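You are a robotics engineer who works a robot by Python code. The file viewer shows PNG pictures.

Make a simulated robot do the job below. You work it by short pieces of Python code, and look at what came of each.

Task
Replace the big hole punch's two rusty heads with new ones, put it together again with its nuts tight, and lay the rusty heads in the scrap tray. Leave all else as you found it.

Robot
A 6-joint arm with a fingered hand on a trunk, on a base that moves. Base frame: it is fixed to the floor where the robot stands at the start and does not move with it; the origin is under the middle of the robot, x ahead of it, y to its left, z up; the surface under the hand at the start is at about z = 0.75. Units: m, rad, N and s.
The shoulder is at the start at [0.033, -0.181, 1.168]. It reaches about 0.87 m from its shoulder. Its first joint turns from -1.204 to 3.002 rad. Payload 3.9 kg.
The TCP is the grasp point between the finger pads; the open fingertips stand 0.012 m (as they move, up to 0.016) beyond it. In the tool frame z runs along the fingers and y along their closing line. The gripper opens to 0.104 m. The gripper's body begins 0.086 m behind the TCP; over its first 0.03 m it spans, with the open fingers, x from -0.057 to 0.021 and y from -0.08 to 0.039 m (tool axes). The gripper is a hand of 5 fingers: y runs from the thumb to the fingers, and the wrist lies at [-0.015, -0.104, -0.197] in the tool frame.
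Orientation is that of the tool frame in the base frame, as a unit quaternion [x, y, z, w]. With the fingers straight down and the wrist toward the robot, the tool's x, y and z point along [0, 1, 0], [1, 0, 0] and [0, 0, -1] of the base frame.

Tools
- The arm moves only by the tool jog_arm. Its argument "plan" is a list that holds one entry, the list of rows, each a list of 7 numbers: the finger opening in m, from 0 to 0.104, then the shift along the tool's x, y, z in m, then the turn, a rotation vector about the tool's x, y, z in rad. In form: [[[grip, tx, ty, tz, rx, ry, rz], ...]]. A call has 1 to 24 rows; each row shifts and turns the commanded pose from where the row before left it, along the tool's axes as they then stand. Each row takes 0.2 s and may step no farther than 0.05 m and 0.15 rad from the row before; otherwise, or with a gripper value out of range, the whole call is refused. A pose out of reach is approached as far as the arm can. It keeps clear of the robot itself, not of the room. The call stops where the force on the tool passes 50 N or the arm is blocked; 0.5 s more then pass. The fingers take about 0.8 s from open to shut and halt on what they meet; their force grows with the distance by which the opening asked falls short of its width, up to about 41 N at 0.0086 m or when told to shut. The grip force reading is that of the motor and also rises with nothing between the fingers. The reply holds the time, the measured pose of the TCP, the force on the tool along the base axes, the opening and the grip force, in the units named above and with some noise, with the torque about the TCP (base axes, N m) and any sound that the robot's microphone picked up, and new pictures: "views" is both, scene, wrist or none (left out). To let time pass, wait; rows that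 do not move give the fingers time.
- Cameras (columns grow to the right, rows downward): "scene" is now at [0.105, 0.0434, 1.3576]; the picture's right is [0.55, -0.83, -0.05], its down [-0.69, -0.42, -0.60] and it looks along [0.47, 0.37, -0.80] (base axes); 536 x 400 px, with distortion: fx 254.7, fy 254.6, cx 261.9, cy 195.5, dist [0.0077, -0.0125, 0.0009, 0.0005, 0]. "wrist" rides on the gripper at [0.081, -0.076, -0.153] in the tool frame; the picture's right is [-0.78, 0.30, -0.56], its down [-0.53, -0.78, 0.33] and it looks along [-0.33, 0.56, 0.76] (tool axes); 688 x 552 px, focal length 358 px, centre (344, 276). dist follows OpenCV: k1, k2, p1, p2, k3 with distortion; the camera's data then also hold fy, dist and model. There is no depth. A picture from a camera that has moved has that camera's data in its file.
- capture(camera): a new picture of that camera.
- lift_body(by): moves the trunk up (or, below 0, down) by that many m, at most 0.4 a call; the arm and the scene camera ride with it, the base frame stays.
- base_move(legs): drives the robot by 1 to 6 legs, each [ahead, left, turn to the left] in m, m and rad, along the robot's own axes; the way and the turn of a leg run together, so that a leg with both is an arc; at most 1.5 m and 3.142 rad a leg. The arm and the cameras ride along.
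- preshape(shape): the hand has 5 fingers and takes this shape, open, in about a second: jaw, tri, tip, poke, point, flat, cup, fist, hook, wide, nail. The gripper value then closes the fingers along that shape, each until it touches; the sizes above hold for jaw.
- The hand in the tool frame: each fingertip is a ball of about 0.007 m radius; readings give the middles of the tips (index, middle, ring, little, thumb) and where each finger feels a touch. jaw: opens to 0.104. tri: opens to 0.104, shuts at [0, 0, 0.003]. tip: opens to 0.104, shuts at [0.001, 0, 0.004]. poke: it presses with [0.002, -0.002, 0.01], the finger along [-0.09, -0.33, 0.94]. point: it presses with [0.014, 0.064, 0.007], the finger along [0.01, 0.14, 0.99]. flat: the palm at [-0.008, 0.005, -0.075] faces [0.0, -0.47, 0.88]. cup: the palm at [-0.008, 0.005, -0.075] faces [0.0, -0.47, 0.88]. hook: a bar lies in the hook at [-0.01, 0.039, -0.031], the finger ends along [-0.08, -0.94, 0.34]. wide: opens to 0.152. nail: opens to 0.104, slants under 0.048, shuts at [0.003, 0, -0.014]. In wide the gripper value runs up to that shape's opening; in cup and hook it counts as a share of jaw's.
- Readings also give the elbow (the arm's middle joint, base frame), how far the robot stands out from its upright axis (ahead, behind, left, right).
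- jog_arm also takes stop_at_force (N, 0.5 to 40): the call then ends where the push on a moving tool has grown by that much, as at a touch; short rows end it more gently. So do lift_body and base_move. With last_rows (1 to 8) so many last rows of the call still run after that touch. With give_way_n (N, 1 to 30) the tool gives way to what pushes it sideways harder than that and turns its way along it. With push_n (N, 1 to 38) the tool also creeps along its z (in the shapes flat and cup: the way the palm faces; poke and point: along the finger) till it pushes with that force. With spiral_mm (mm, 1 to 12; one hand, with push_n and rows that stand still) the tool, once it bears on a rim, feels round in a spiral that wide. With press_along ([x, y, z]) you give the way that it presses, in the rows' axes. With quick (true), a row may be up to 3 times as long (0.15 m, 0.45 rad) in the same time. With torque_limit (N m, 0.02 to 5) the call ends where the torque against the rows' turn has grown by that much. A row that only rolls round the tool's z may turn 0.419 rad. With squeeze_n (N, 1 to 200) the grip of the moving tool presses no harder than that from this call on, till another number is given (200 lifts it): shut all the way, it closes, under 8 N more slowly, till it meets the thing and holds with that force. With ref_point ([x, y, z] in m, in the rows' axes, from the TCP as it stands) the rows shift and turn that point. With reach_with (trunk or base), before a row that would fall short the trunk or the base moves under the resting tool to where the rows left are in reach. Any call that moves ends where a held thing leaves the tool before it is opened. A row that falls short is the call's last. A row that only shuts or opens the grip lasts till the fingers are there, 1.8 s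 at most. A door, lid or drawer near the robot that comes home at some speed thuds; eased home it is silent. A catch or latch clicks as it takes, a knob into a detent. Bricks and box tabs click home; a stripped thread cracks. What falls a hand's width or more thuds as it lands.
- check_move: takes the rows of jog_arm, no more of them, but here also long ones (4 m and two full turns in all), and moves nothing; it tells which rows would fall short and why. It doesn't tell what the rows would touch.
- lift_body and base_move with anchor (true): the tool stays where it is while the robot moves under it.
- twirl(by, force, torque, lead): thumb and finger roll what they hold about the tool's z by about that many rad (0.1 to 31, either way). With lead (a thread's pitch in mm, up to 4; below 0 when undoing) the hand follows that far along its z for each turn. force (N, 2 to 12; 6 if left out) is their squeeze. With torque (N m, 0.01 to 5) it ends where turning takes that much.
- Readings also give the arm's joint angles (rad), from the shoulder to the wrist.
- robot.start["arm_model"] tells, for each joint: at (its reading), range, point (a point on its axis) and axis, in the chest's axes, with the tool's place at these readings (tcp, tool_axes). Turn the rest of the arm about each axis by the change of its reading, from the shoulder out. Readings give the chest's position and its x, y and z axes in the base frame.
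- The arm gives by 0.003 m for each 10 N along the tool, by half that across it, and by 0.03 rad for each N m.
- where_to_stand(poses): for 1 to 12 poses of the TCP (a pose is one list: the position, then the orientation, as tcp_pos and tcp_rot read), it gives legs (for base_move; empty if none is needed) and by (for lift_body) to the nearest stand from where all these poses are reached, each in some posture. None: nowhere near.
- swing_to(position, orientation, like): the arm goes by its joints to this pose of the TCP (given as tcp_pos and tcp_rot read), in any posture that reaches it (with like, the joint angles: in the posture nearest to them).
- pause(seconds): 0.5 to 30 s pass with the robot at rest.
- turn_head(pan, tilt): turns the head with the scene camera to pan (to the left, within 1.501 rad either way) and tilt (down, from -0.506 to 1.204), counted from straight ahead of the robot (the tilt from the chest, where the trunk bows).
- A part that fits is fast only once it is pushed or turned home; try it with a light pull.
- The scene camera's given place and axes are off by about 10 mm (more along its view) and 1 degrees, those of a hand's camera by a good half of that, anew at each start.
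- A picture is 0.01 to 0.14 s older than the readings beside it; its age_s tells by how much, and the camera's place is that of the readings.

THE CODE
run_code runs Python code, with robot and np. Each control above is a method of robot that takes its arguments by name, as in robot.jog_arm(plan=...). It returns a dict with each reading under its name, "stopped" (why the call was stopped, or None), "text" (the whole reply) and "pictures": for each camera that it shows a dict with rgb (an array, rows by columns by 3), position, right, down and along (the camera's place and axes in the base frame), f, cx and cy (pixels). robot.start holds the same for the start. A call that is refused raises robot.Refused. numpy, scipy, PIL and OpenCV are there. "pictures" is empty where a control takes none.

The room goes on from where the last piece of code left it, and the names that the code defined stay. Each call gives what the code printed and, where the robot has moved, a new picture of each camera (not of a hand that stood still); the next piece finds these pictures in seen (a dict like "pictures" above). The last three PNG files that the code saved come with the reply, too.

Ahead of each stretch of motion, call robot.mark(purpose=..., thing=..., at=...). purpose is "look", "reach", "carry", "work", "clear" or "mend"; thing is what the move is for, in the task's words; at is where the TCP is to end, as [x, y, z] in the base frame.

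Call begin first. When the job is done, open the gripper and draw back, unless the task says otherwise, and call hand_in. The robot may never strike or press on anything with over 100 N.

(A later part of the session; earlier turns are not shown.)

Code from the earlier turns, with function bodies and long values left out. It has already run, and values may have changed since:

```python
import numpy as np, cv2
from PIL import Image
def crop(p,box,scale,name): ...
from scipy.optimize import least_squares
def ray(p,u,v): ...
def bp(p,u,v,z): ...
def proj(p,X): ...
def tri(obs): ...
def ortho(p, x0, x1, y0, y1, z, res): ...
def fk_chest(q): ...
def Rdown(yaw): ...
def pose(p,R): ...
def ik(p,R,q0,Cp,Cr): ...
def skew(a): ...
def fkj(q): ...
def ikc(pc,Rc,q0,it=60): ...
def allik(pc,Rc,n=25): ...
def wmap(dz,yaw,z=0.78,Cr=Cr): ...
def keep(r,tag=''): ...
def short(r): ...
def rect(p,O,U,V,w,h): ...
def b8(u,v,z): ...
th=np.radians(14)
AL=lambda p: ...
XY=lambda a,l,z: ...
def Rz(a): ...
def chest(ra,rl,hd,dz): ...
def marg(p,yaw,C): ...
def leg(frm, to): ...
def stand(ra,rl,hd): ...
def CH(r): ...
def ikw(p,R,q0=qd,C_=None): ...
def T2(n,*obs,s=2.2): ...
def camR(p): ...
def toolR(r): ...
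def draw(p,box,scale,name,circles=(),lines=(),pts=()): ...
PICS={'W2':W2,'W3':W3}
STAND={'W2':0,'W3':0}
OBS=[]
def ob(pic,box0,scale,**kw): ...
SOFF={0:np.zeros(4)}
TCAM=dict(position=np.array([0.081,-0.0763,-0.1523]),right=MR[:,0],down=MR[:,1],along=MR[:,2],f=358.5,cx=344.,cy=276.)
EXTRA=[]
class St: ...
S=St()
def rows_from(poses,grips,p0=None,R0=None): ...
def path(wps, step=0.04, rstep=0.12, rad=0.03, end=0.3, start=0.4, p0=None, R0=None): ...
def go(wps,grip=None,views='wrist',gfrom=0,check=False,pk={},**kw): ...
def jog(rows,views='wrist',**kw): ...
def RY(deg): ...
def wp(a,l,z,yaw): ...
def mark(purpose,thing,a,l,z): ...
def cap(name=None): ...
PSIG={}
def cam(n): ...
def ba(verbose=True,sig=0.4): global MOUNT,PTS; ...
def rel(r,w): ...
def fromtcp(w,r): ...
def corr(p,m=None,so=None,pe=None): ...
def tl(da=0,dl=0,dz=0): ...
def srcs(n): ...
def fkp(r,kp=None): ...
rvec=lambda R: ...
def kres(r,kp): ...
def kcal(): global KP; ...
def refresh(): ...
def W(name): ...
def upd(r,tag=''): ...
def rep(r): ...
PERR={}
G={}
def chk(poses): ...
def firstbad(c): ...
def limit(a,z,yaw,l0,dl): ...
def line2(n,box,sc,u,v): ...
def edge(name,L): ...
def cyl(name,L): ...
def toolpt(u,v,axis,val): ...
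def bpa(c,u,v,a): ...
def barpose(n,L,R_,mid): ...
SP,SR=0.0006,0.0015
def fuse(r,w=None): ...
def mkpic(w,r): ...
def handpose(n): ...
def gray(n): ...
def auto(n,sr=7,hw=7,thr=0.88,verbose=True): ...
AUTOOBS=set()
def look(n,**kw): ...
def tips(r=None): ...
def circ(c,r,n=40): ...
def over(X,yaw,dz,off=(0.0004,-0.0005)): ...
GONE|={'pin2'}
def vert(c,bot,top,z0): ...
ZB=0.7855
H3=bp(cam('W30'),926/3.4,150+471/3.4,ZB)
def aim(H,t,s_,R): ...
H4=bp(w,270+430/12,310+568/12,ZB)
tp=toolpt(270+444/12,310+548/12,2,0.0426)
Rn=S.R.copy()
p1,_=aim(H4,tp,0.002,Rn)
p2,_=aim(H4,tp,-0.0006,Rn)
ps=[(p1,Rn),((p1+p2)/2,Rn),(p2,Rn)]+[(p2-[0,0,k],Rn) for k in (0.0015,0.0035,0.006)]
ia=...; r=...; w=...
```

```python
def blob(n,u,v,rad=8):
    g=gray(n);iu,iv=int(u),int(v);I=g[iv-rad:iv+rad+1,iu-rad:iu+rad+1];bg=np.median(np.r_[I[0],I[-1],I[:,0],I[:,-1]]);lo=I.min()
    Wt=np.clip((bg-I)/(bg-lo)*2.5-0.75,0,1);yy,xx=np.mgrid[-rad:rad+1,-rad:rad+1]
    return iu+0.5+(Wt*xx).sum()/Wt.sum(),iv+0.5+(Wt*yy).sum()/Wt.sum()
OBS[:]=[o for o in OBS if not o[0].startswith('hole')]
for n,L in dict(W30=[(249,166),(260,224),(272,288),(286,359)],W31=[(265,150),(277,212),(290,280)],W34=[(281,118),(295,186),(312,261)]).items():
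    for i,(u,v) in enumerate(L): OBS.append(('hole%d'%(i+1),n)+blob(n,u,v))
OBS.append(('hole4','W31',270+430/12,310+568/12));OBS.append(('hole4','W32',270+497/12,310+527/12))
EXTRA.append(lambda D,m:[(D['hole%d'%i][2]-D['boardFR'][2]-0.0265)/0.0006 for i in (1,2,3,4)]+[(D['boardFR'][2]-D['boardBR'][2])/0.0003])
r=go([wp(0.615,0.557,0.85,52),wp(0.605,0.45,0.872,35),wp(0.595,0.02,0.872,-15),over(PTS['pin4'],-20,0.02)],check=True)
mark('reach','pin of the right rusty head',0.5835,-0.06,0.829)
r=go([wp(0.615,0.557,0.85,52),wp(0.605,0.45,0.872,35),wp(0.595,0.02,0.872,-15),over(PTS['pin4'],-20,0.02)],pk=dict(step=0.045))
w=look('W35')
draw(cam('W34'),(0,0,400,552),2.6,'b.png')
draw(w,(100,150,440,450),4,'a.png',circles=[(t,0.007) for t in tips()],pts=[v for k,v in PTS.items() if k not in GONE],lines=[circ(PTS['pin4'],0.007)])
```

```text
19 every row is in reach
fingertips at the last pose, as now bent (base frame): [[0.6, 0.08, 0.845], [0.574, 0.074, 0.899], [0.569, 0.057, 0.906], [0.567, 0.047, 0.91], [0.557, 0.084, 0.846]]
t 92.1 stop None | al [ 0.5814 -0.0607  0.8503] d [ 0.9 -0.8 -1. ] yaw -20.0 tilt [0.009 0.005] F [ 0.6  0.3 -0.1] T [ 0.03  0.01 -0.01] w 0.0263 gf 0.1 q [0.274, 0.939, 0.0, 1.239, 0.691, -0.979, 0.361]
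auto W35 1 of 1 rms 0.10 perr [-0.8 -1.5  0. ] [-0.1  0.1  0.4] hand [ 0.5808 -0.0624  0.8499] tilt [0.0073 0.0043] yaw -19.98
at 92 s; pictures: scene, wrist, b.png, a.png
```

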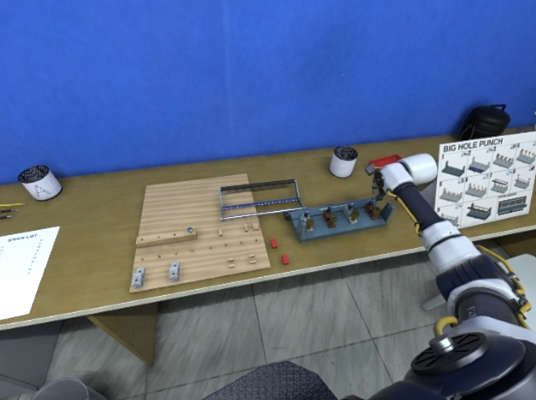

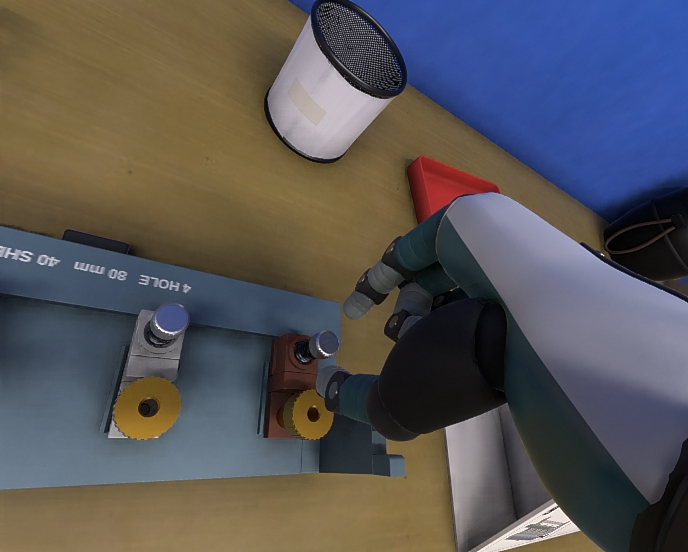

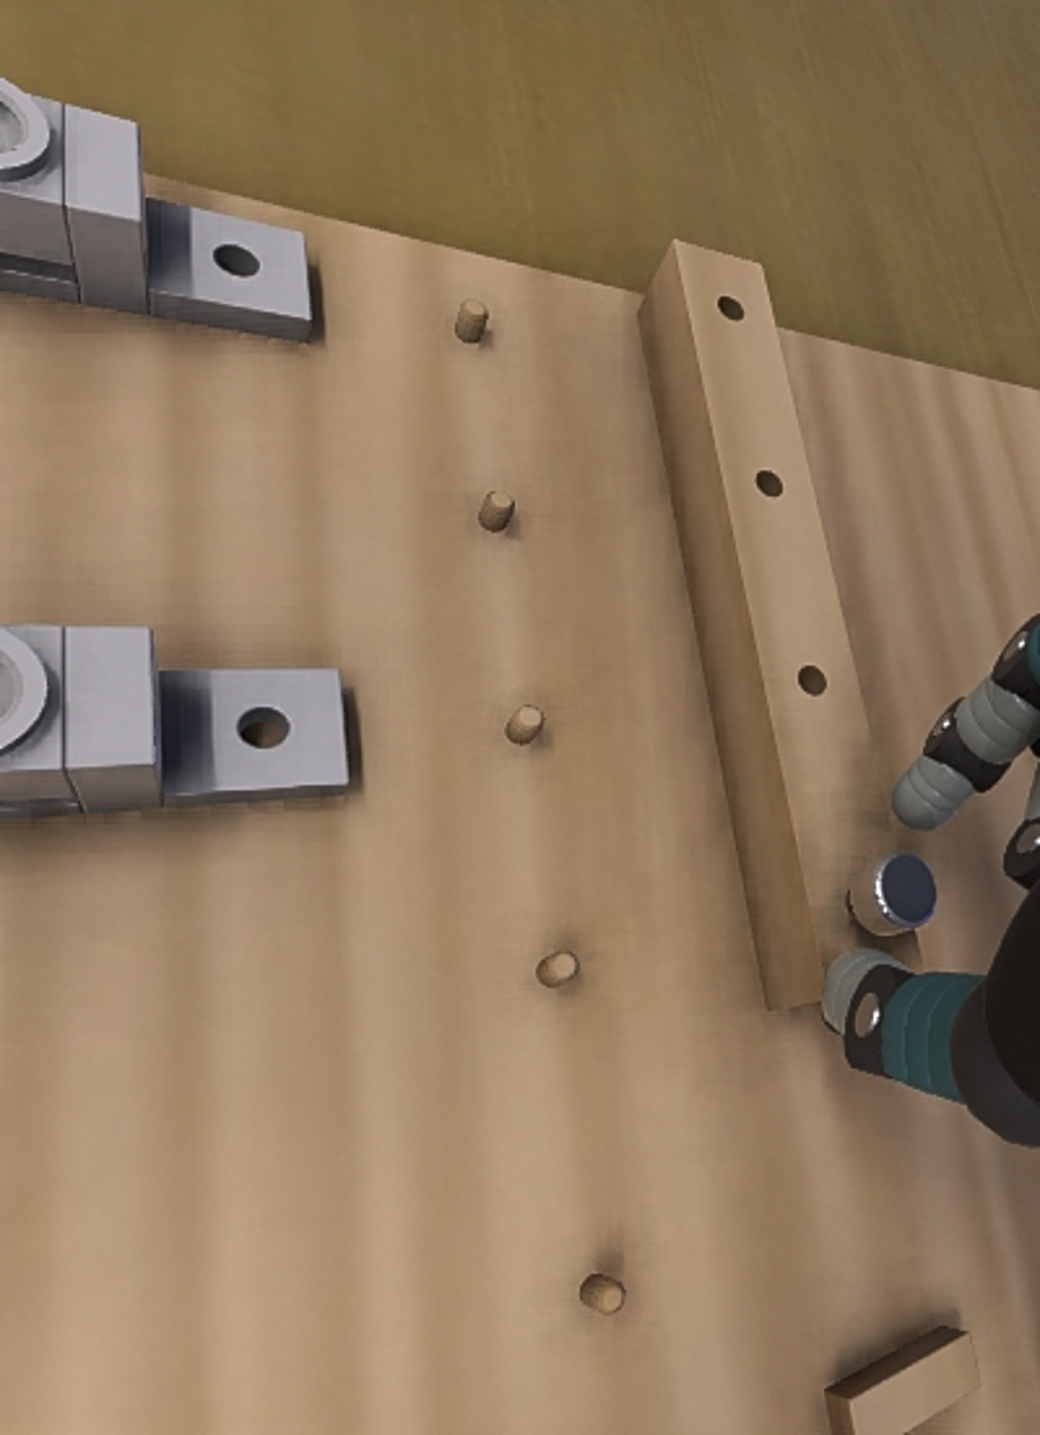

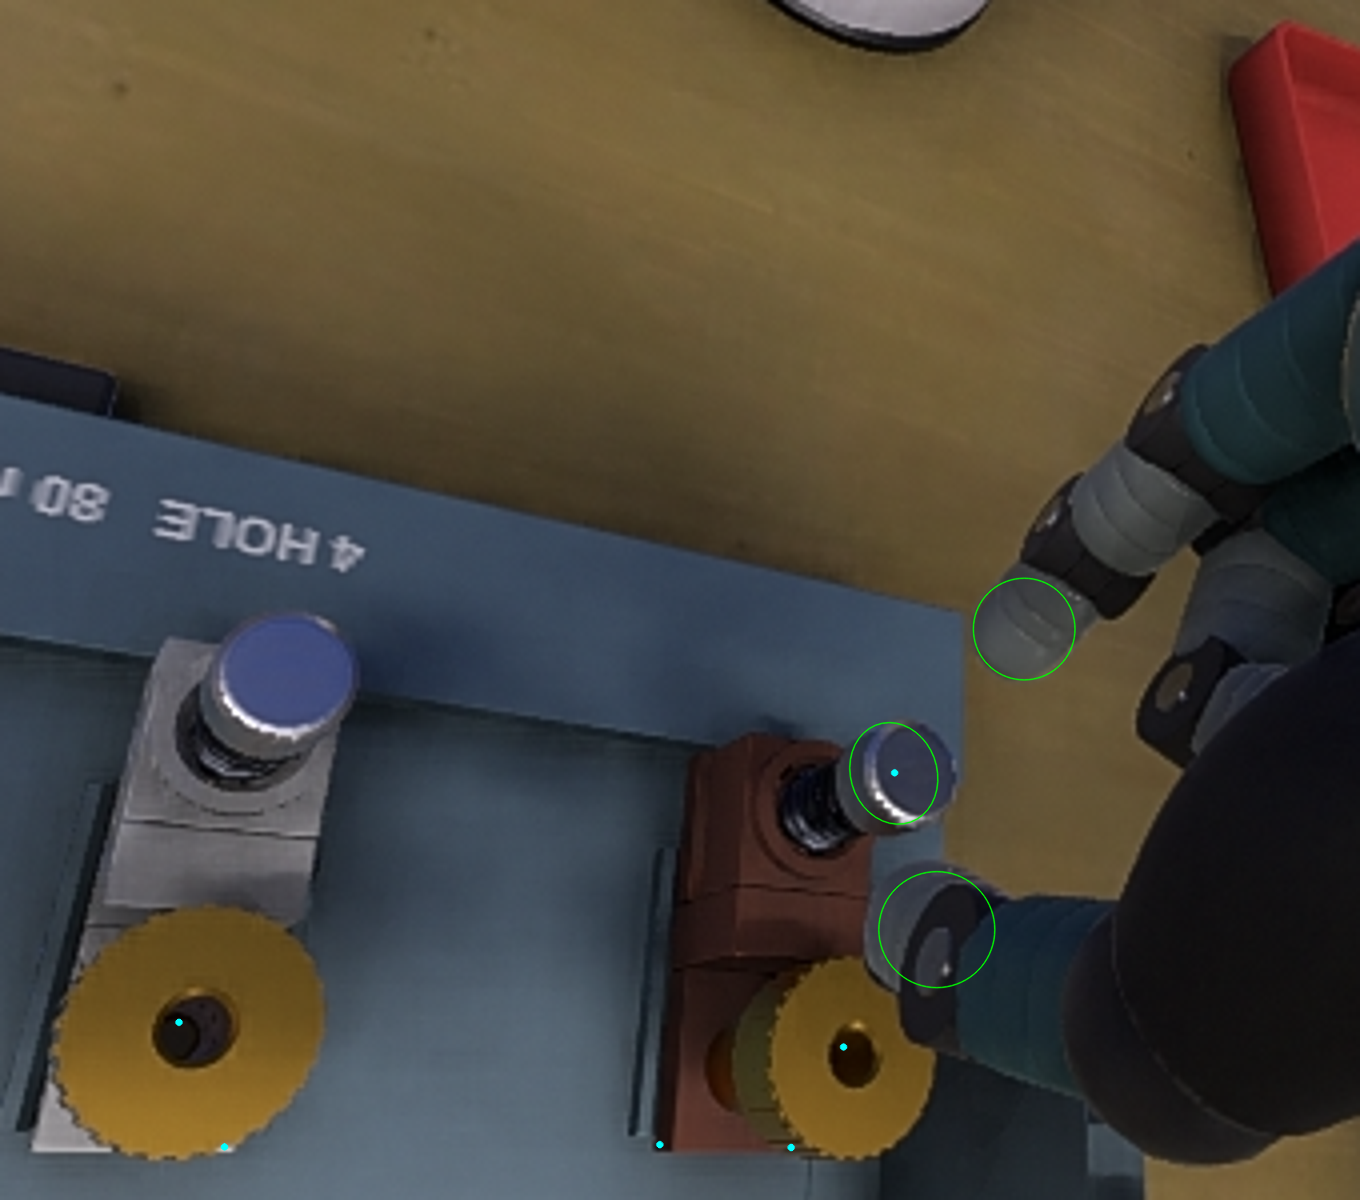

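```python
def drop(n):
    OBS[:]=[o for o in OBS if not(o[1]==n and (o[0],n) in AUTOOBS)];PERR.pop(n,None)
drop('W35')
ob('W35',(100,150),4,nut3=(195,1027),nut4=(855,1053),pin4=(909,772),pin3=(287,669),tab4L=(672,1150),tab3L=(33,1151),seam3a=(124,820),seam3b=(317,836),seam4a=(737,886),baseBR=(966,616))
ob('W35',(0,0),1,postRin=(318.5,472.3),seamFR=(301.5,473.3))
ob('W12',(0,40),5.5,seam3a=(776,1011),seam3b=(952,1116))
ob('W34',(0,0),2.6,peg1=(473,307),peg2=(501,502),peg3=(530,716),peg4=(564,964),peg5=(609,1300),restC1=(846,1407),blkFL=(676,239),blkBL=(762,264),hA1=(304,232),hA2=(309,320),hAh=(236,260),hA3=(137,124),hA4=(139,219),hB1=(340,670),hB2=(347,783),hBh=(263,727),hB3=(151,629),hB4=(155,766))
ob('W30',(0,150),3.4,hA2=(381,96),hAh=(303,35),hB1=(414,477),hB2=(422,598),hBh=(335,542),hB3=(220,453),hB4=(228,595))
ba(verbose=None)
def addlm(name,n,u,v,z): PTS[name]=bp(cam(n),u,v,z);OBS.append((name,n,u,v))
zl=PTS['baseBL'][2]
for k,(u,v) in dict(tx4=(348,552),txO=(256,538),txE=(178,520),tx8=(90,503),tx0=(52,495)).items(): addlm(k,'W35',100+u/4,150+v/4,zl)
for k,(u,v) in dict(speckD=(120,89),speckE=(430,35)).items(): addlm(k,'W35',100+u/4,150+v/4,PTS['speckA'][2])
for k,(u,v) in dict(txS=(1005,512),txH=(1085,558),tx40=(1135,585),txmm=(1205,620)).items(): addlm(k,'W25',u/3.6,180+v/3.6,zl)
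for n in ('W25','W35','W29','W26','W27','W28','W17','W21','W12','W13','W14','W31','W32','W33','W34'): auto(n)
refresh();ba(verbose=['pin','nut','hole','peg','hA','hB','tx'])
```

```text
mount [-0.0009  0.002   0.0032 -0.0043 -0.0029  0.0049] sd [0.0006 0.0005 0.0007 0.0012 0.0012 0.0008] chi 430 670 extra [ 0.  -0.3  0.7 -1.2  0.7 -0.6 -0.5 -0.1 -0.8  0.1  0.2  0.4 -1.2 -0.7  0.8 -0.4 -0.2  0.   0.1  0.1 -0.   0.3]
soff {}
big residuals [('nut3', 'W25', [-0.5, -1.7]), ('pin4', 'W21', [0.4, -1.2]), ('restC1', 'W34', [0.5, -2.5]), ('postRin', 'W35', [1.4, -0.1])]
W30 [ 0.5 -0.3 -0.2] [0.1 0.5 0.8]
W31 [-0.1  0.1  0.6] [-0.2  0.1  0.3]
W32 [ 0.5 -0.4  0.6] [-0.4 -0.1  0.5]
W34 [ 0.5 -0.2 -0.4] [ 0.1 -0.4  0.9]
W35 [ 0.2 -0.1 -0.7] [-0.8 -0.7  0.4]
auto W25 nothing
auto W35 2 of 2 rms 0.37 perr [-0.3 -0.7 -0.3] [-0.4  0.2  0.1] hand [ 0.5813 -0.0616  0.8495] tilt [0.0072 0.0039] yaw -20.00
auto W29 5 of 5 rms 0.69 perr [-0.3  0.1  1. ] [ 2.6 -0.1  3.2] hand [0.5835 0.0997 0.8762] tilt [-0.0012 -0.0034] yaw 30.39
auto W26 5 of 6 rms 0.86 perr [-0.3  0.1  0.5] [ 1.7 -0.4  0.5] hand [0.5843 0.1013 0.8497] tilt [0.0027 0.0023] yaw 29.68
auto W27 2 of 2 rms 0.32 perr [-1.6 -0.8 -0.2] [ 0.3  0.  -2.1] hand [0.5834 0.099  0.8265] tilt [-0.0013 -0.0048] yaw 30.10
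auto W28 3 of 6 rms 0.80 perr [-0.5 -0.5 -0.6] [ 0.  -0.  -0.4] hand [0.5847 0.0991 0.8263] tilt [-0.0009 -0.0061] yaw 30.18
auto W17 1 of 1 rms 0.09 perr [ 0.1 -0.2  0. ] [-0.1 -0.2 -0.5] hand [0.5788 0.0602 0.9045] tilt [ 0.0057 -0.0009] yaw -0.10
auto W21 1 of 1 rms 0.06 perr [ 1.1  0.1 -0. ] [ 0.1 -0.5  0.5] hand [0.5857 0.0607 0.8646] tilt [0.0039 0.0061] yaw 0.03
auto W12 1 of 1 rms 0.22 perr [0.4 0.2 0.4] [ 0.3 -0.7 -0. ] hand [ 0.538  -0.0905  0.8748] tilt [0.0029 0.0065] yaw -0.14
auto W13 2 of 4 rms 0.25 perr [-0.3  0.6  0.1] [ 0.1 -0.  -0.3] hand [ 0.5342 -0.0928  0.854 ] tilt [ 0.0013 -0.0012] yaw -0.16
auto W14 3 of 4 rms 0.36 perr [0.1 0.5 0.1] [ 0.2  0.2 -0.6] hand [ 0.5342 -0.0931  0.8729] tilt [ 0.0008 -0.001 ] yaw -0.10
auto W31 12 of 12 rms 0.37 perr [0.1 0.3 0.5] [0.1 0.2 0.8] hand [0.6124 0.5581 0.8332] tilt [-0.0065  0.0008] yaw 52.20
auto W32 15 of 15 rms 0.32 perr [ 0.5 -0.1  0.5] [-1.2  0.3  0.8] hand [0.6144 0.5576 0.8218] tilt [-0.0077  0.0004] yaw 52.19
auto W33 15 of 15 rms 0.12 perr [0.2 0.1 0.2] [0.3 0.1 0.5] hand [0.6147 0.5575 0.8004] tilt [-0.0058  0.0018] yaw 52.15
auto W34 nothing
kcal (37, 0.82)
mount [-0.0004  0.0024  0.0035 -0.0044 -0.0038  0.0053] sd [0.0006 0.0005 0.0007 0.0012 0.0011 0.0008] chi 573 812 extra [-0.1 -0.6  0.5 -1.4  0.5 -0.4 -0.5 -0.2 -0.8 -0.1  0.3  0.4 -1.2 -0.9  0.7 -0.3 -0.2  0.1  0.1  0.  -0.   0.2]
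soff {}
big residuals [('nut3', 'W25', [-0.6, -1.5]), ('tab4L', 'W21', [0.1, -1.2]), ('restB4', 'W29', [-0.4, -1.3]), ('restC1', 'W34', [0.6, -3.0]), ('postRin', 'W35', [1.3, -0.1])]
W31 [-0.   0.2  0.5] [0.1 0.4 0.2]
W32 [ 0.4 -0.2  0.6] [-1.5  0.2  0.6]
W34 [ 0.4 -0.3 -0.4] [ 0.1 -0.6  0.6]
W35 [ 0.1 -0.  -0.8] [-1.2 -0.7  0.3]
W33 [0.1 0.  0.1] [ 0.4 -0.1  0.2]
nut1 [0.5477 0.1788 0.8161] [0.3 0.5 0.9]
nut3 [0.5477 0.0193 0.8159] [0.4 0.5 0.9]
peg8 [0.5516 0.3551 0.7692] [0.4 0.5 0.9]
peg7 [0.553  0.4042 0.769 ] [0.5 0.5 1. ]
peg6 [0.5558 0.4546 0.7667] [1.7 2.  3.2]
nut4 [ 0.5482 -0.0609  0.8164] [0.4 0.5 0.9]
nut2 [0.5474 0.0989 0.8158] [0.4 0.5 0.9]
pin1 [0.5834 0.1788 0.829 ] [0.4 0.5 1. ]
pin2 [0.5834 0.0988 0.8289] [0.5 0.5 1. ]
pin4 [ 0.5835 -0.0608  0.8289] [0.5 0.7 1. ]
peg1 [0.56   0.7007 0.7727] [0.6 1.8 2.2]
peg2 [0.561  0.6573 0.7644] [0.6 1.6 2.7]
peg3 [0.558  0.6061 0.7707] [0.7 1.2 3.2]
peg4 [0.5548 0.5574 0.7772] [1.1 0.7 4.2]
peg5 [0.5529 0.5038 0.7777] [1.1 0.7 3.7]
hole1 [0.6176 0.7043 0.7848] [0.6 0.9 1. ]
hole2 [0.6161 0.6549 0.7848] [0.6 0.7 1. ]
hole3 [0.6147 0.6055 0.7847] [0.6 0.6 1. ]
hole4 [0.6131 0.5561 0.7847] [0.6 0.5 1.1]
hA2 [0.529  0.6944 0.7675] [0.5 1.7 2.3]
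hAh [0.5178 0.7069 0.7663] [0.6 1.7 2.3]
hB1 [0.5273 0.6189 0.7654] [0.5 1.3 3.4]
hB2 [0.5259 0.5963 0.7693] [0.5 1.2 4.2]
hBh [0.5148 0.6084 0.7664] [0.5 1.2 3.7]
hB3 [0.5009 0.6208 0.7799] [0.6 1.1 2.7]
hB4 [0.5004 0.5975 0.7831] [0.5 1.  3.4]
txS [0.6164 0.1089 0.7797] [1.  0.5 1.8]
tx40 [0.6167 0.0759 0.7802] [0.5 0.5 1.1]
txmm [0.6181 0.057  0.7798] [0.5 0.5 1.2]
at 92 s; pictures: none, as the robot has not moved
```

```python
OBS[:]=[o for o in OBS if not(o[0]=='restC1' and o[1]=='W34')]
def pnp(n):
    ob_=[o for o in OBS if o[1]==n and o[0] in PTS]
    if len(ob_)<3: PERR.pop(n,None);return len(ob_)
    X=np.array([PTS[o[0]] for o in ob_]);U=np.array([o[2:] for o in ob_]);so=SOFF.get(STAND[n]);k=PSIG.get(n,1)
    fn=lambda pe:np.r_[((proj(corr(PICS[n],so=so,pe=pe),X)-U)/0.4).ravel(),pe[:3]/SP/k,pe[3:]/SR/k]
    PERR[n]=least_squares(fn,np.zeros(6),loss='soft_l1',x_scale=0.001).x;return len(ob_)
def look(n,**kw):
    w=W(n);auto(n,verbose=False,**kw);k=pnp(n)
    if k<3: drop(n)
    S.p,S.R=handpose(n);pe=PERR.get(n,np.zeros(6))
    print('  look',n,k,'pts; perr',np.round(AL(pe[:3])*1000,1),np.round(AL(pe[3:])*1000,1),'hand',AL(S.p),'tilt',np.round(AL(S.R[:,2])[:2],4),'yaw %.2f'%np.degrees(np.arctan2(S.R[1,1],S.R[0,1])-th))
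    return cam(n)
print('pin2 in tool when held',toolpt(250+778/8,290+396/8,2,-0.0012))
S.p,S.R=handpose('W35');pin4=PTS['pin4'].copy()
r=go([over(pin4,-20,-0.0008,off=(0.0003,-0.001))],pk=dict(step=0.01),stop_at_force=3)
w=look('W36');print('pin in tool',S.R.T@(pin4-S.p),r['fingertips'])
draw(w,(270,270,410,400),6,'a.png',circles=[(t,0.007) for t in tips()],lines=[circ(pin4,0.007),circ(pin4-[0,0,0.008],0.007)])
```

```text
pin2 in tool when held [ 0.0009 -0.0013 -0.0012]
t 93.6 stop None | al [ 0.5848 -0.0625  0.8292] d [-0.1  0.7  0.3] yaw -20.0 tilt [-0.003 -0.003] F [ 0.5 -0.2 -0.5] T [ 0.01  0.01 -0.02] w 0.0263 gf 0.0 q [0.323, 0.883, 0.0, 1.157, 0.649, -0.958, 0.304]
  look W36 4 pts; perr [ 0.2  0.3 -0.6] [-0.2  0.1 -0.5] hand [ 0.5851 -0.0617  0.8284] tilt [-0.0032 -0.0018] yaw -19.97
pin in tool [ 0.0003 -0.0018 -0.0006] [[-0.0001, 0.0215, 0.0041], [-0.0085, -0.0042, -0.0481], [-0.0253, -0.0073, -0.0555], [-0.036, -0.0081, -0.0618], [-0.0011, -0.022, 0.003]]
at 94 s; pictures: scene, wrist, a.png
```

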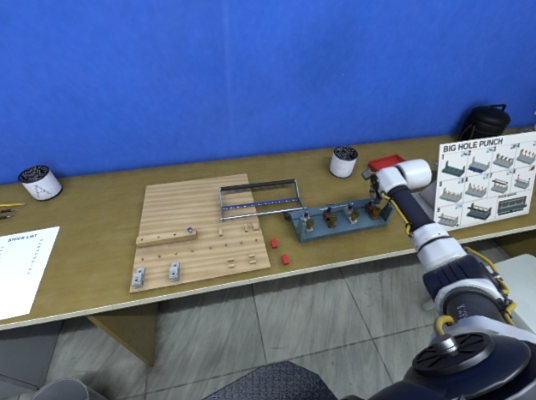

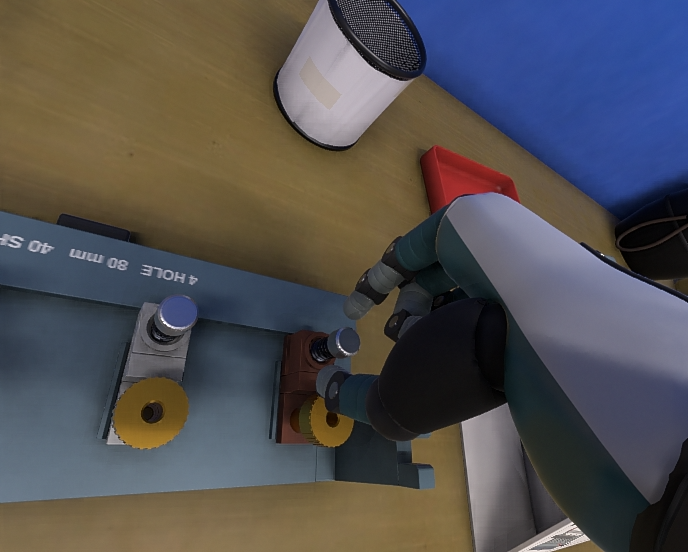

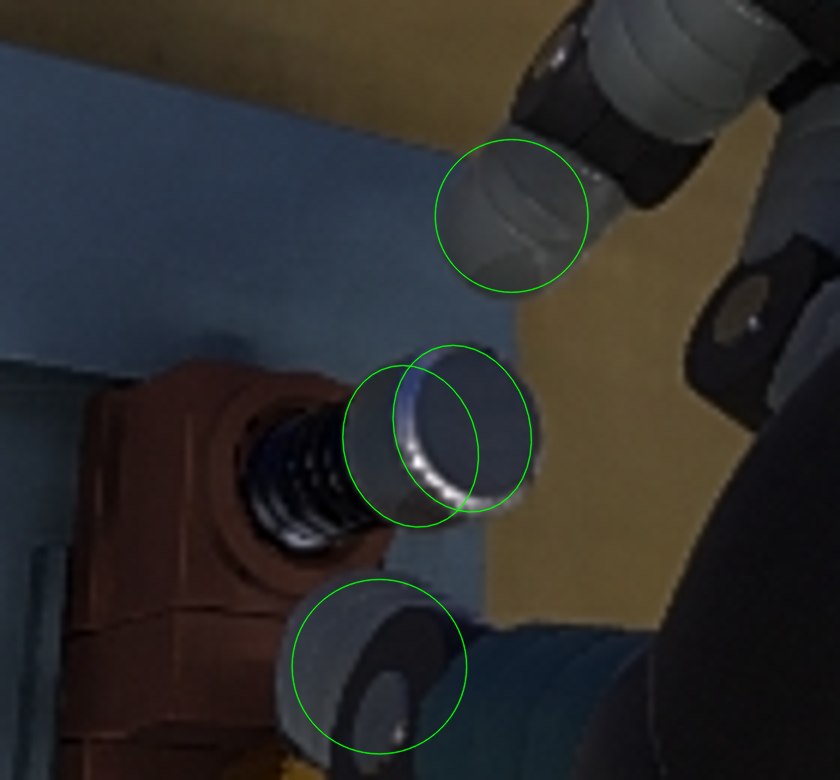

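```python
r=jog([[0,0,0,0,0,0,0]],squeeze_n=12);w=look('W37');print(r['fingertips'])
G['pin4']=(S.p.copy(),S.R.copy())
ia=draw(w,(270,290,410,420),5,None)
GONE|={'pin4'}
mark('work','pin of the right rusty head',0.585,-0.0617,0.878)
r=jog([[0]+tl(0,0,k)+[0,0,0] for k in (0.003,0.005,0.008,0.01,0.01,0.008,0.004)],stop_at_force=8)
w=look('W38');print(r['fingertips'])
ib=draw(w,(240,290,380,420),5,None,pts=[pin4])
Image.fromarray(np.hstack([ia,ib])).save('a.png')
H3=PTS['hole3'].copy()
wps=[wp(0.588,-0.05,0.893,-20),wp(0.60,0.30,0.893,25),(H3+[0,0,0.10],RY(62)),aim(H3,(0.0005,-0.0015,0.043),0.010,RY(62))]
ps=path(wps,rad=0.025,step=0.045,rstep=0.14);c=chk(ps+[(H3+[0,0,0.013],RY(62))]);print(len(ps),c['text'][:200])
```

```text
t 95.2 stop None | al [ 0.5855 -0.062   0.8291] d [-0.3  0.4  0. ] yaw -20.0 tilt [-0.003 -0.003] F [ 0.8 -0.2  0. ] T [-0.05 -0.02 -0.01] w 0.0084 gf 12.0 q [0.326, 0.881, 0.0, 1.155, 0.648, -0.958, 0.302]
   > mean force: [0.04, 0.1, 0.03]
   > touch: [[0.0008, 0.0061, 0.0034], -, -, -, [-0.0004, -0.0088, 0.0031]]
  look W37 5 pts; perr [ 0.2 -0.  -0.8] [ 0.2 -0.1 -0.2] hand [ 0.5857 -0.0617  0.8278] tilt [-0.0026 -0.0011] yaw -19.94
[[0.0008, 0.009, 0.0039], [-0.0079, -0.0045, -0.0544], [-0.0249, -0.0065, -0.0634], [-0.0363, -0.0085, -0.0675], [-0.0003, -0.0145, 0.0033]]
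t 97.7 stop None | al [ 0.5849 -0.0619  0.8763] d [-0.8 -0.   0.3] yaw -20.0 tilt [-0.004 -0.002] F [0.1 0.7 0.3] T [-0.02 -0.   -0.02] w 0.0083 gf 11.7 q [0.302, 0.969, 0.0, 1.271, 0.703, -1.047, 0.367]
   > touch: [[0.0011, 0.0059, 0.0037], -, -, -, [0.0002, -0.0091, 0.003]]
  look W38 8 pts; perr [ 0.6  0.1 -0.6] [-0.  -0.2  0.1] hand [ 0.5854 -0.0615  0.8752] tilt [-0.0035 -0.0009] yaw -19.96
[[0.0008, 0.009, 0.0039], [-0.0083, -0.0033, -0.058], [-0.0243, -0.0048, -0.0647], [-0.0371, -0.0058, -0.0694], [-0.0003, -0.0145, 0.0033]]
19 every row is in reach
fingertips at the last pose, as now bent (base frame): [[0.451, 0.747, 0.795], [0.457, 0.732, 0.857], [0.473, 0.726, 0.864], [0.484, 0.722, 0.869], [0.447, 0.723, 0.796]]
at 98 s; pictures: scene, wrist, a.png
```

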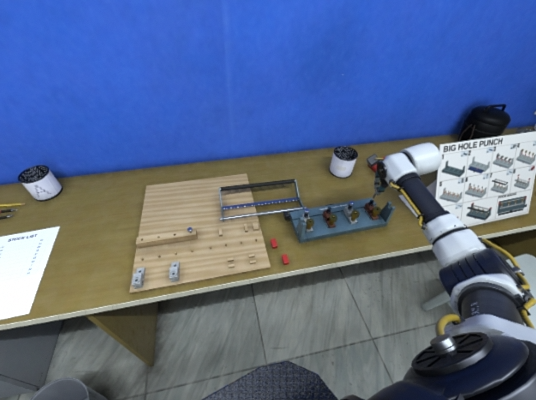

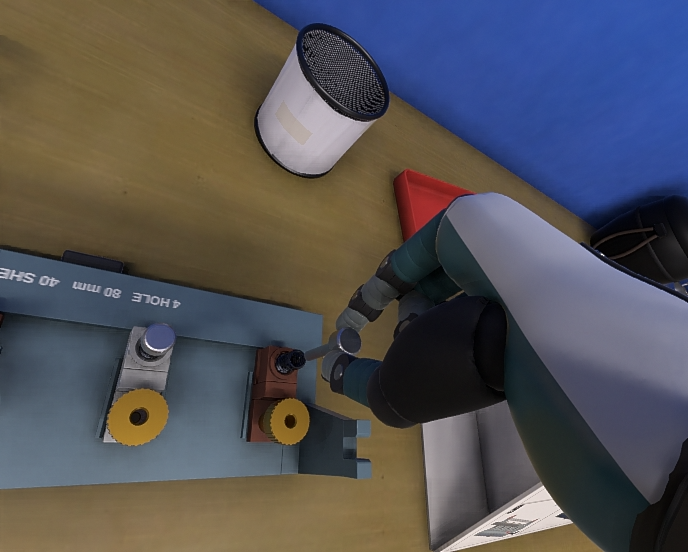

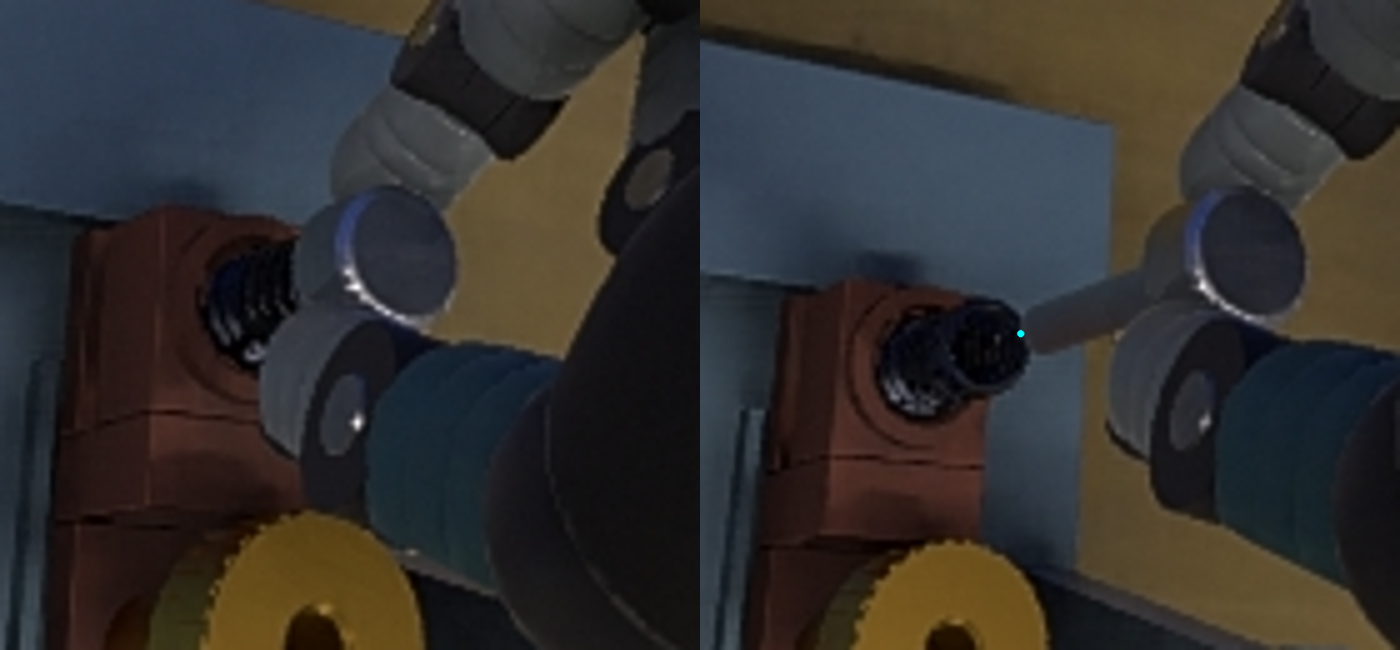

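```python
mark('carry','pin of the right rusty head',0.6147,0.6055,0.80)
tp=toolpt(240+(1040-700)/5,290+332/5,2,0.0428);print(tp,'top',toolpt(240+(1250-700)/5,290+255/5,2,-0.001))
wps[-1]=aim(H3,tp,0.008,RY(62))
r=go(wps,pk=dict(rad=0.025,step=0.045,rstep=0.14,end=0.22))
w=look('W39')
draw(w,(270,310,370,390),12,'a.png',lines=[circ(H3,0.0035)])
```

```text
[-0.0008 -0.0019  0.0428] top [-0.001  -0.0011 -0.001 ]
t 102.0 stop None | al [0.6108 0.6092 0.8348] d [ 1.  -1.3  0.1] yaw 61.9 tilt [-0.001  0.002] F [-0.2 -1.2  0.6] T [ 0.02 -0.01  0.01] w 0.0077 gf 12.0 q [0.812, -0.271, 0.0, 1.011, 0.225, -1.302, -0.73]
   > touch: [[0.0009, 0.0059, 0.0044], -, -, -, [0.0013, -0.0085, 0.0023]]
  look W39 9 pts; perr [-0.5 -0.7  0.3] [-0.   0.1  0.6] hand [0.6102 0.6078 0.8351] tilt [-0.0011  0.002 ] yaw 61.94
at 102 s; pictures: scene, wrist, a.png
```

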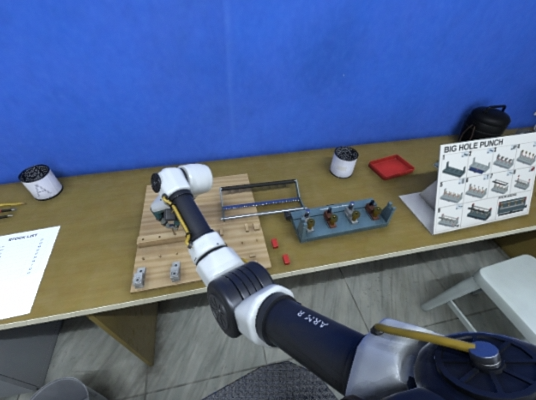

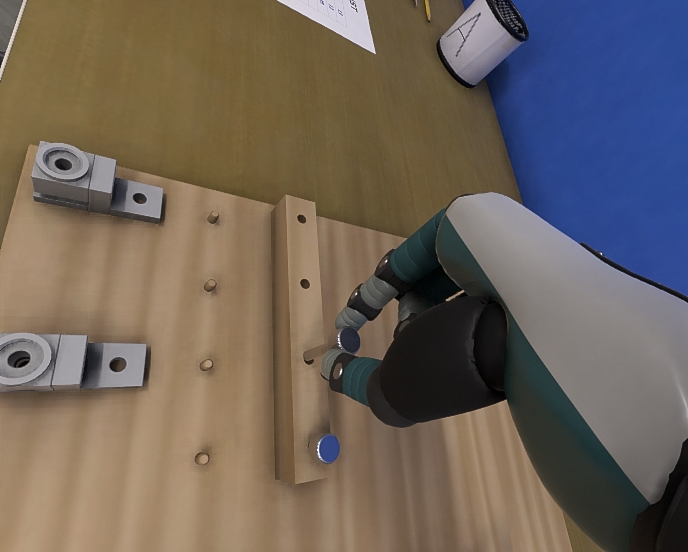

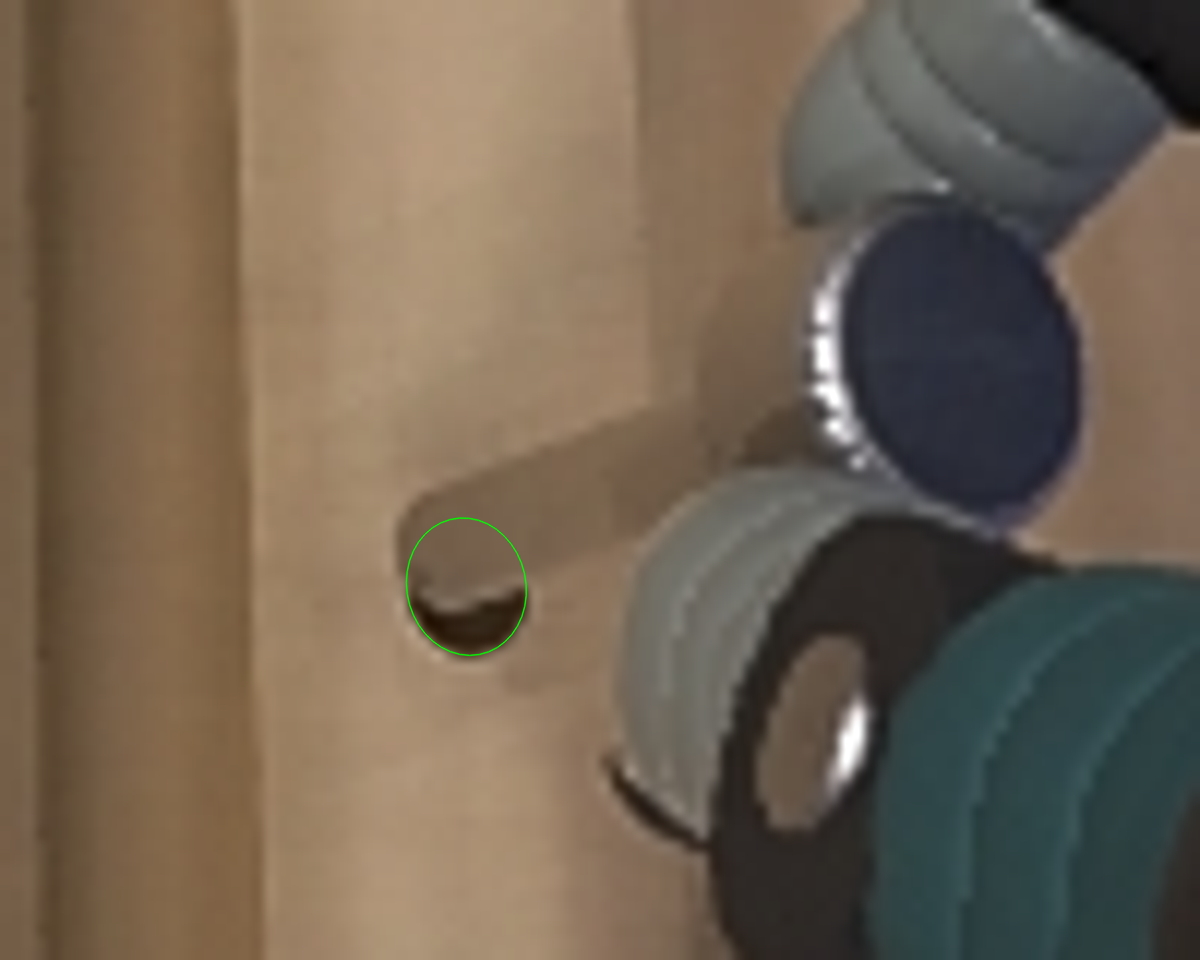

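```python
def insert(H,tp,downs,f=2.5,s0=0.002,s1=-0.0006,Rn=None):
    Rn=S.R.copy() if Rn is None else Rn
    p1,_=aim(H,tp,s0,Rn);p2,_=aim(H,tp,s1,Rn);print('moves',AL(p1-S.p),AL(p2-S.p))
    ps=[(p1,Rn),((p1+p2)/2,Rn),(p2,Rn)]+[(p2-[0,0,k],Rn) for k in downs]
    return jog(rows_from(ps,[S.grip]*len(ps)),stop_at_force=f)
w=cam('W39');Hh=bp(w,270+467/12,310+588/12,H3[2]);tp=toolpt(270+452/12,310+548/12,2,0.0428);print(tp)
r=insert(Hh,tp,(0.0015,0.0035,0.006))
w=look('W40')
draw(w,(270,310,370,390),10,'a.png',lines=[circ(H3,0.0035)])
```

```text
[-0.0005 -0.0016  0.0428]
moves [ 0.0039 -0.0012 -0.0059] [ 0.0052 -0.0008 -0.0081]
t 103.6 stop None | al [0.6167 0.6088 0.8209] d [ 0.  -3.   1.5] yaw 61.7 tilt [-0.001  0.003] F [ 0.1  0.7 -0.3] T [-0.05  0.01  0.  ] w 0.0077 gf 12.1 q [0.834, -0.258, 0.0, 0.93, 0.244, -1.244, -0.745]
   > touch: [[0.0004, 0.0059, 0.0036], -, -, -, [0.0009, -0.0084, 0.0035]]
  look W40 11 pts; perr [ 0.1 -0.3 -0.1] [-0.4 -0.1  1.2] hand [0.6165 0.6069 0.8217] tilt [-0.0012  0.0019] yaw 61.81
at 104 s; pictures: scene, wrist, a.png
```

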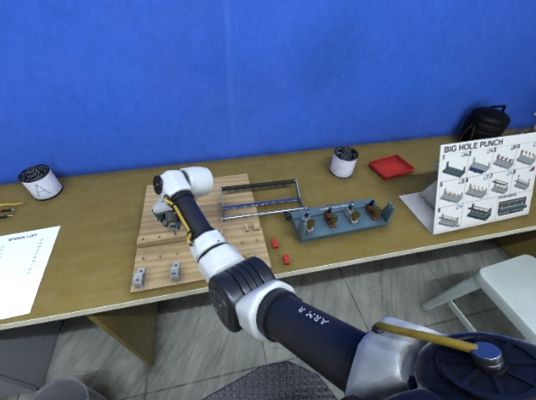

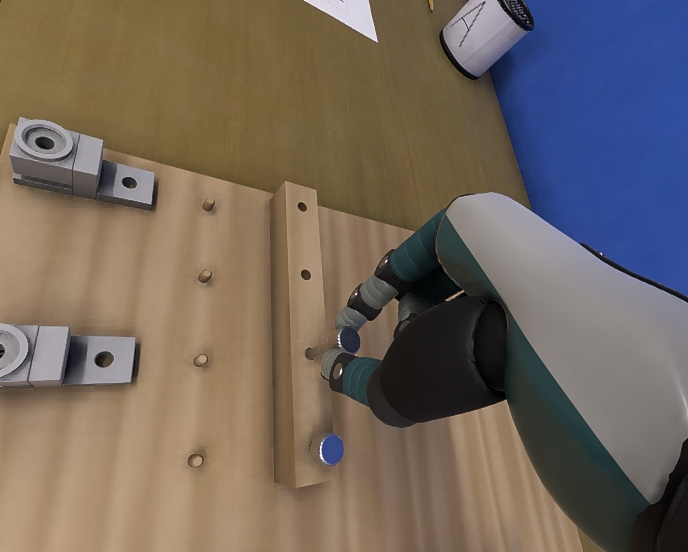

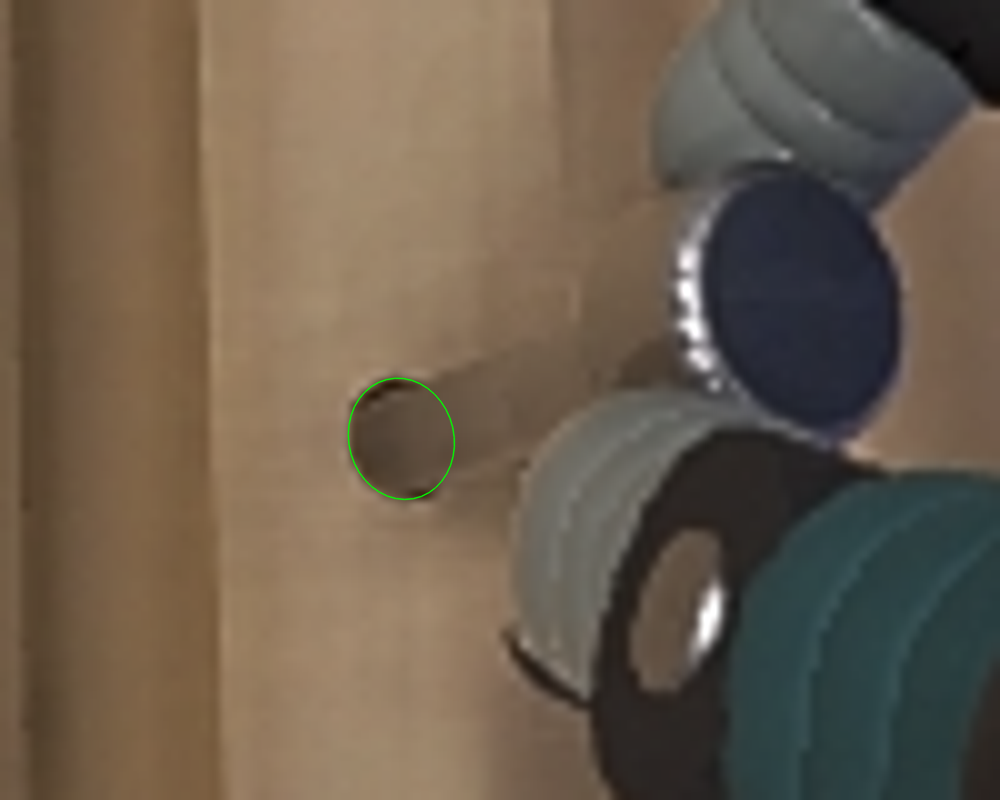

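```python
r=jog([[0]+tl(da,0,-k)+[0,0,0] for da,k in ((-0.0004,0.004),(-0.0003,0.004),(0,0.004),(0,0.003),(0,0.002),(0,0.002),(0,0.002),(0,0.002))],stop_at_force=2.5)
w=look('W41');G['pin4_park']=(S.p.copy(),S.R.copy())
assert AL(S.p)[2]<0.804
mark('clear','pin of the right rusty head',0.616,0.607,0.85)
r=jog([[0.024,0,0,0,0,0,0]]);w=look('W42');draw(w,(0,80,400,500),3,'b.png')
SPR2=XY(0.5834,0.0988,0.821)
mark('reach','spring of the left rusty head',0.5834,0.0988,0.817)
r=go([(S.p+[0,0,0.045],RY(60)),wp(0.60,0.45,0.868,50),wp(0.588,0.11,0.868,45),over(SPR2,45,0.018,off=(0.0003,-0.001))],pk=dict(step=0.045,end=0.25))
w=look('W43')
draw(w,(240,280,400,420),8,'a.png',circles=[(t,0.007) for t in tips()],lines=[circ(SPR2,0.0055),circ(SPR2-[0,0,0.0185],0.007)])
```

```text
t 106.0 stop stopped in row 8: the force on the tool changed by as much as was asked; the commanded pose now lies on the row's line, as far along as the tool got | al [0.6162 0.6078 0.8003] d [ 0.5 -1.4  1.1] yaw 61.8 tilt [-0.002  0.002] F [0.1 0.4 0.3] T [-0.05 -0.02 -0.03] w 0.0083 gf 12.1 q [0.834, -0.25, 0.0, 0.866, 0.258, -1.185, -0.768]
   > touch: [[0.0017, 0.0061, 0.004], -, -, -, [0.0019, -0.0077, 0.0025]]
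   > stopped in row 8: the force on the tool changed by as much as was asked; the commanded pose now lies on the row's line, as far along as the tool got
  look W41 11 pts; perr [-0.3 -0.6  0.1] [-0.1  0.3  0.9] hand [0.6162 0.6066 0.8014] tilt [-0.0016  0.0018] yaw 61.86
t 107.3 stop None | al [0.615  0.608  0.7991] d [-0.1 -1.8  1.8] yaw 61.8 tilt [-0.002  0.002] F [-0.6 -0.3  0.5] T [ 0.03  0.01 -0.04] w 0.0237 gf 0.1 q [0.829, -0.251, 0.0, 0.871, 0.257, -1.185, -0.768]
   > mean force: [0.01, 0.28, 0.36]
  look W42 12 pts; perr [ 0.2 -0.3  0.3] [-0.2  0.3  0.8] hand [0.6153 0.6063 0.8006] tilt [-0.0018  0.002 ] yaw 61.84
t 110.8 stop None | al [0.5857 0.0999 0.8402] d [-0.1  0.5 -0.6] yaw 45.0 tilt [0.001 0.003] F [-0.7  0.2  0.5] T [-0.02  0.01  0.03] w 0.0231 gf 0.0 q [0.452, 0.813, 0.0, 1.258, 1.208, -1.302, -0.822]
  look W43 10 pts; perr [-0.3 -0.5 -0.6] [ 1.3 -0.2  0.5] hand [0.5848 0.0995 0.8392] tilt [0.0013 0.0033] yaw 45.05
at 111 s; pictures: scene, wrist, b.png, a.png
```

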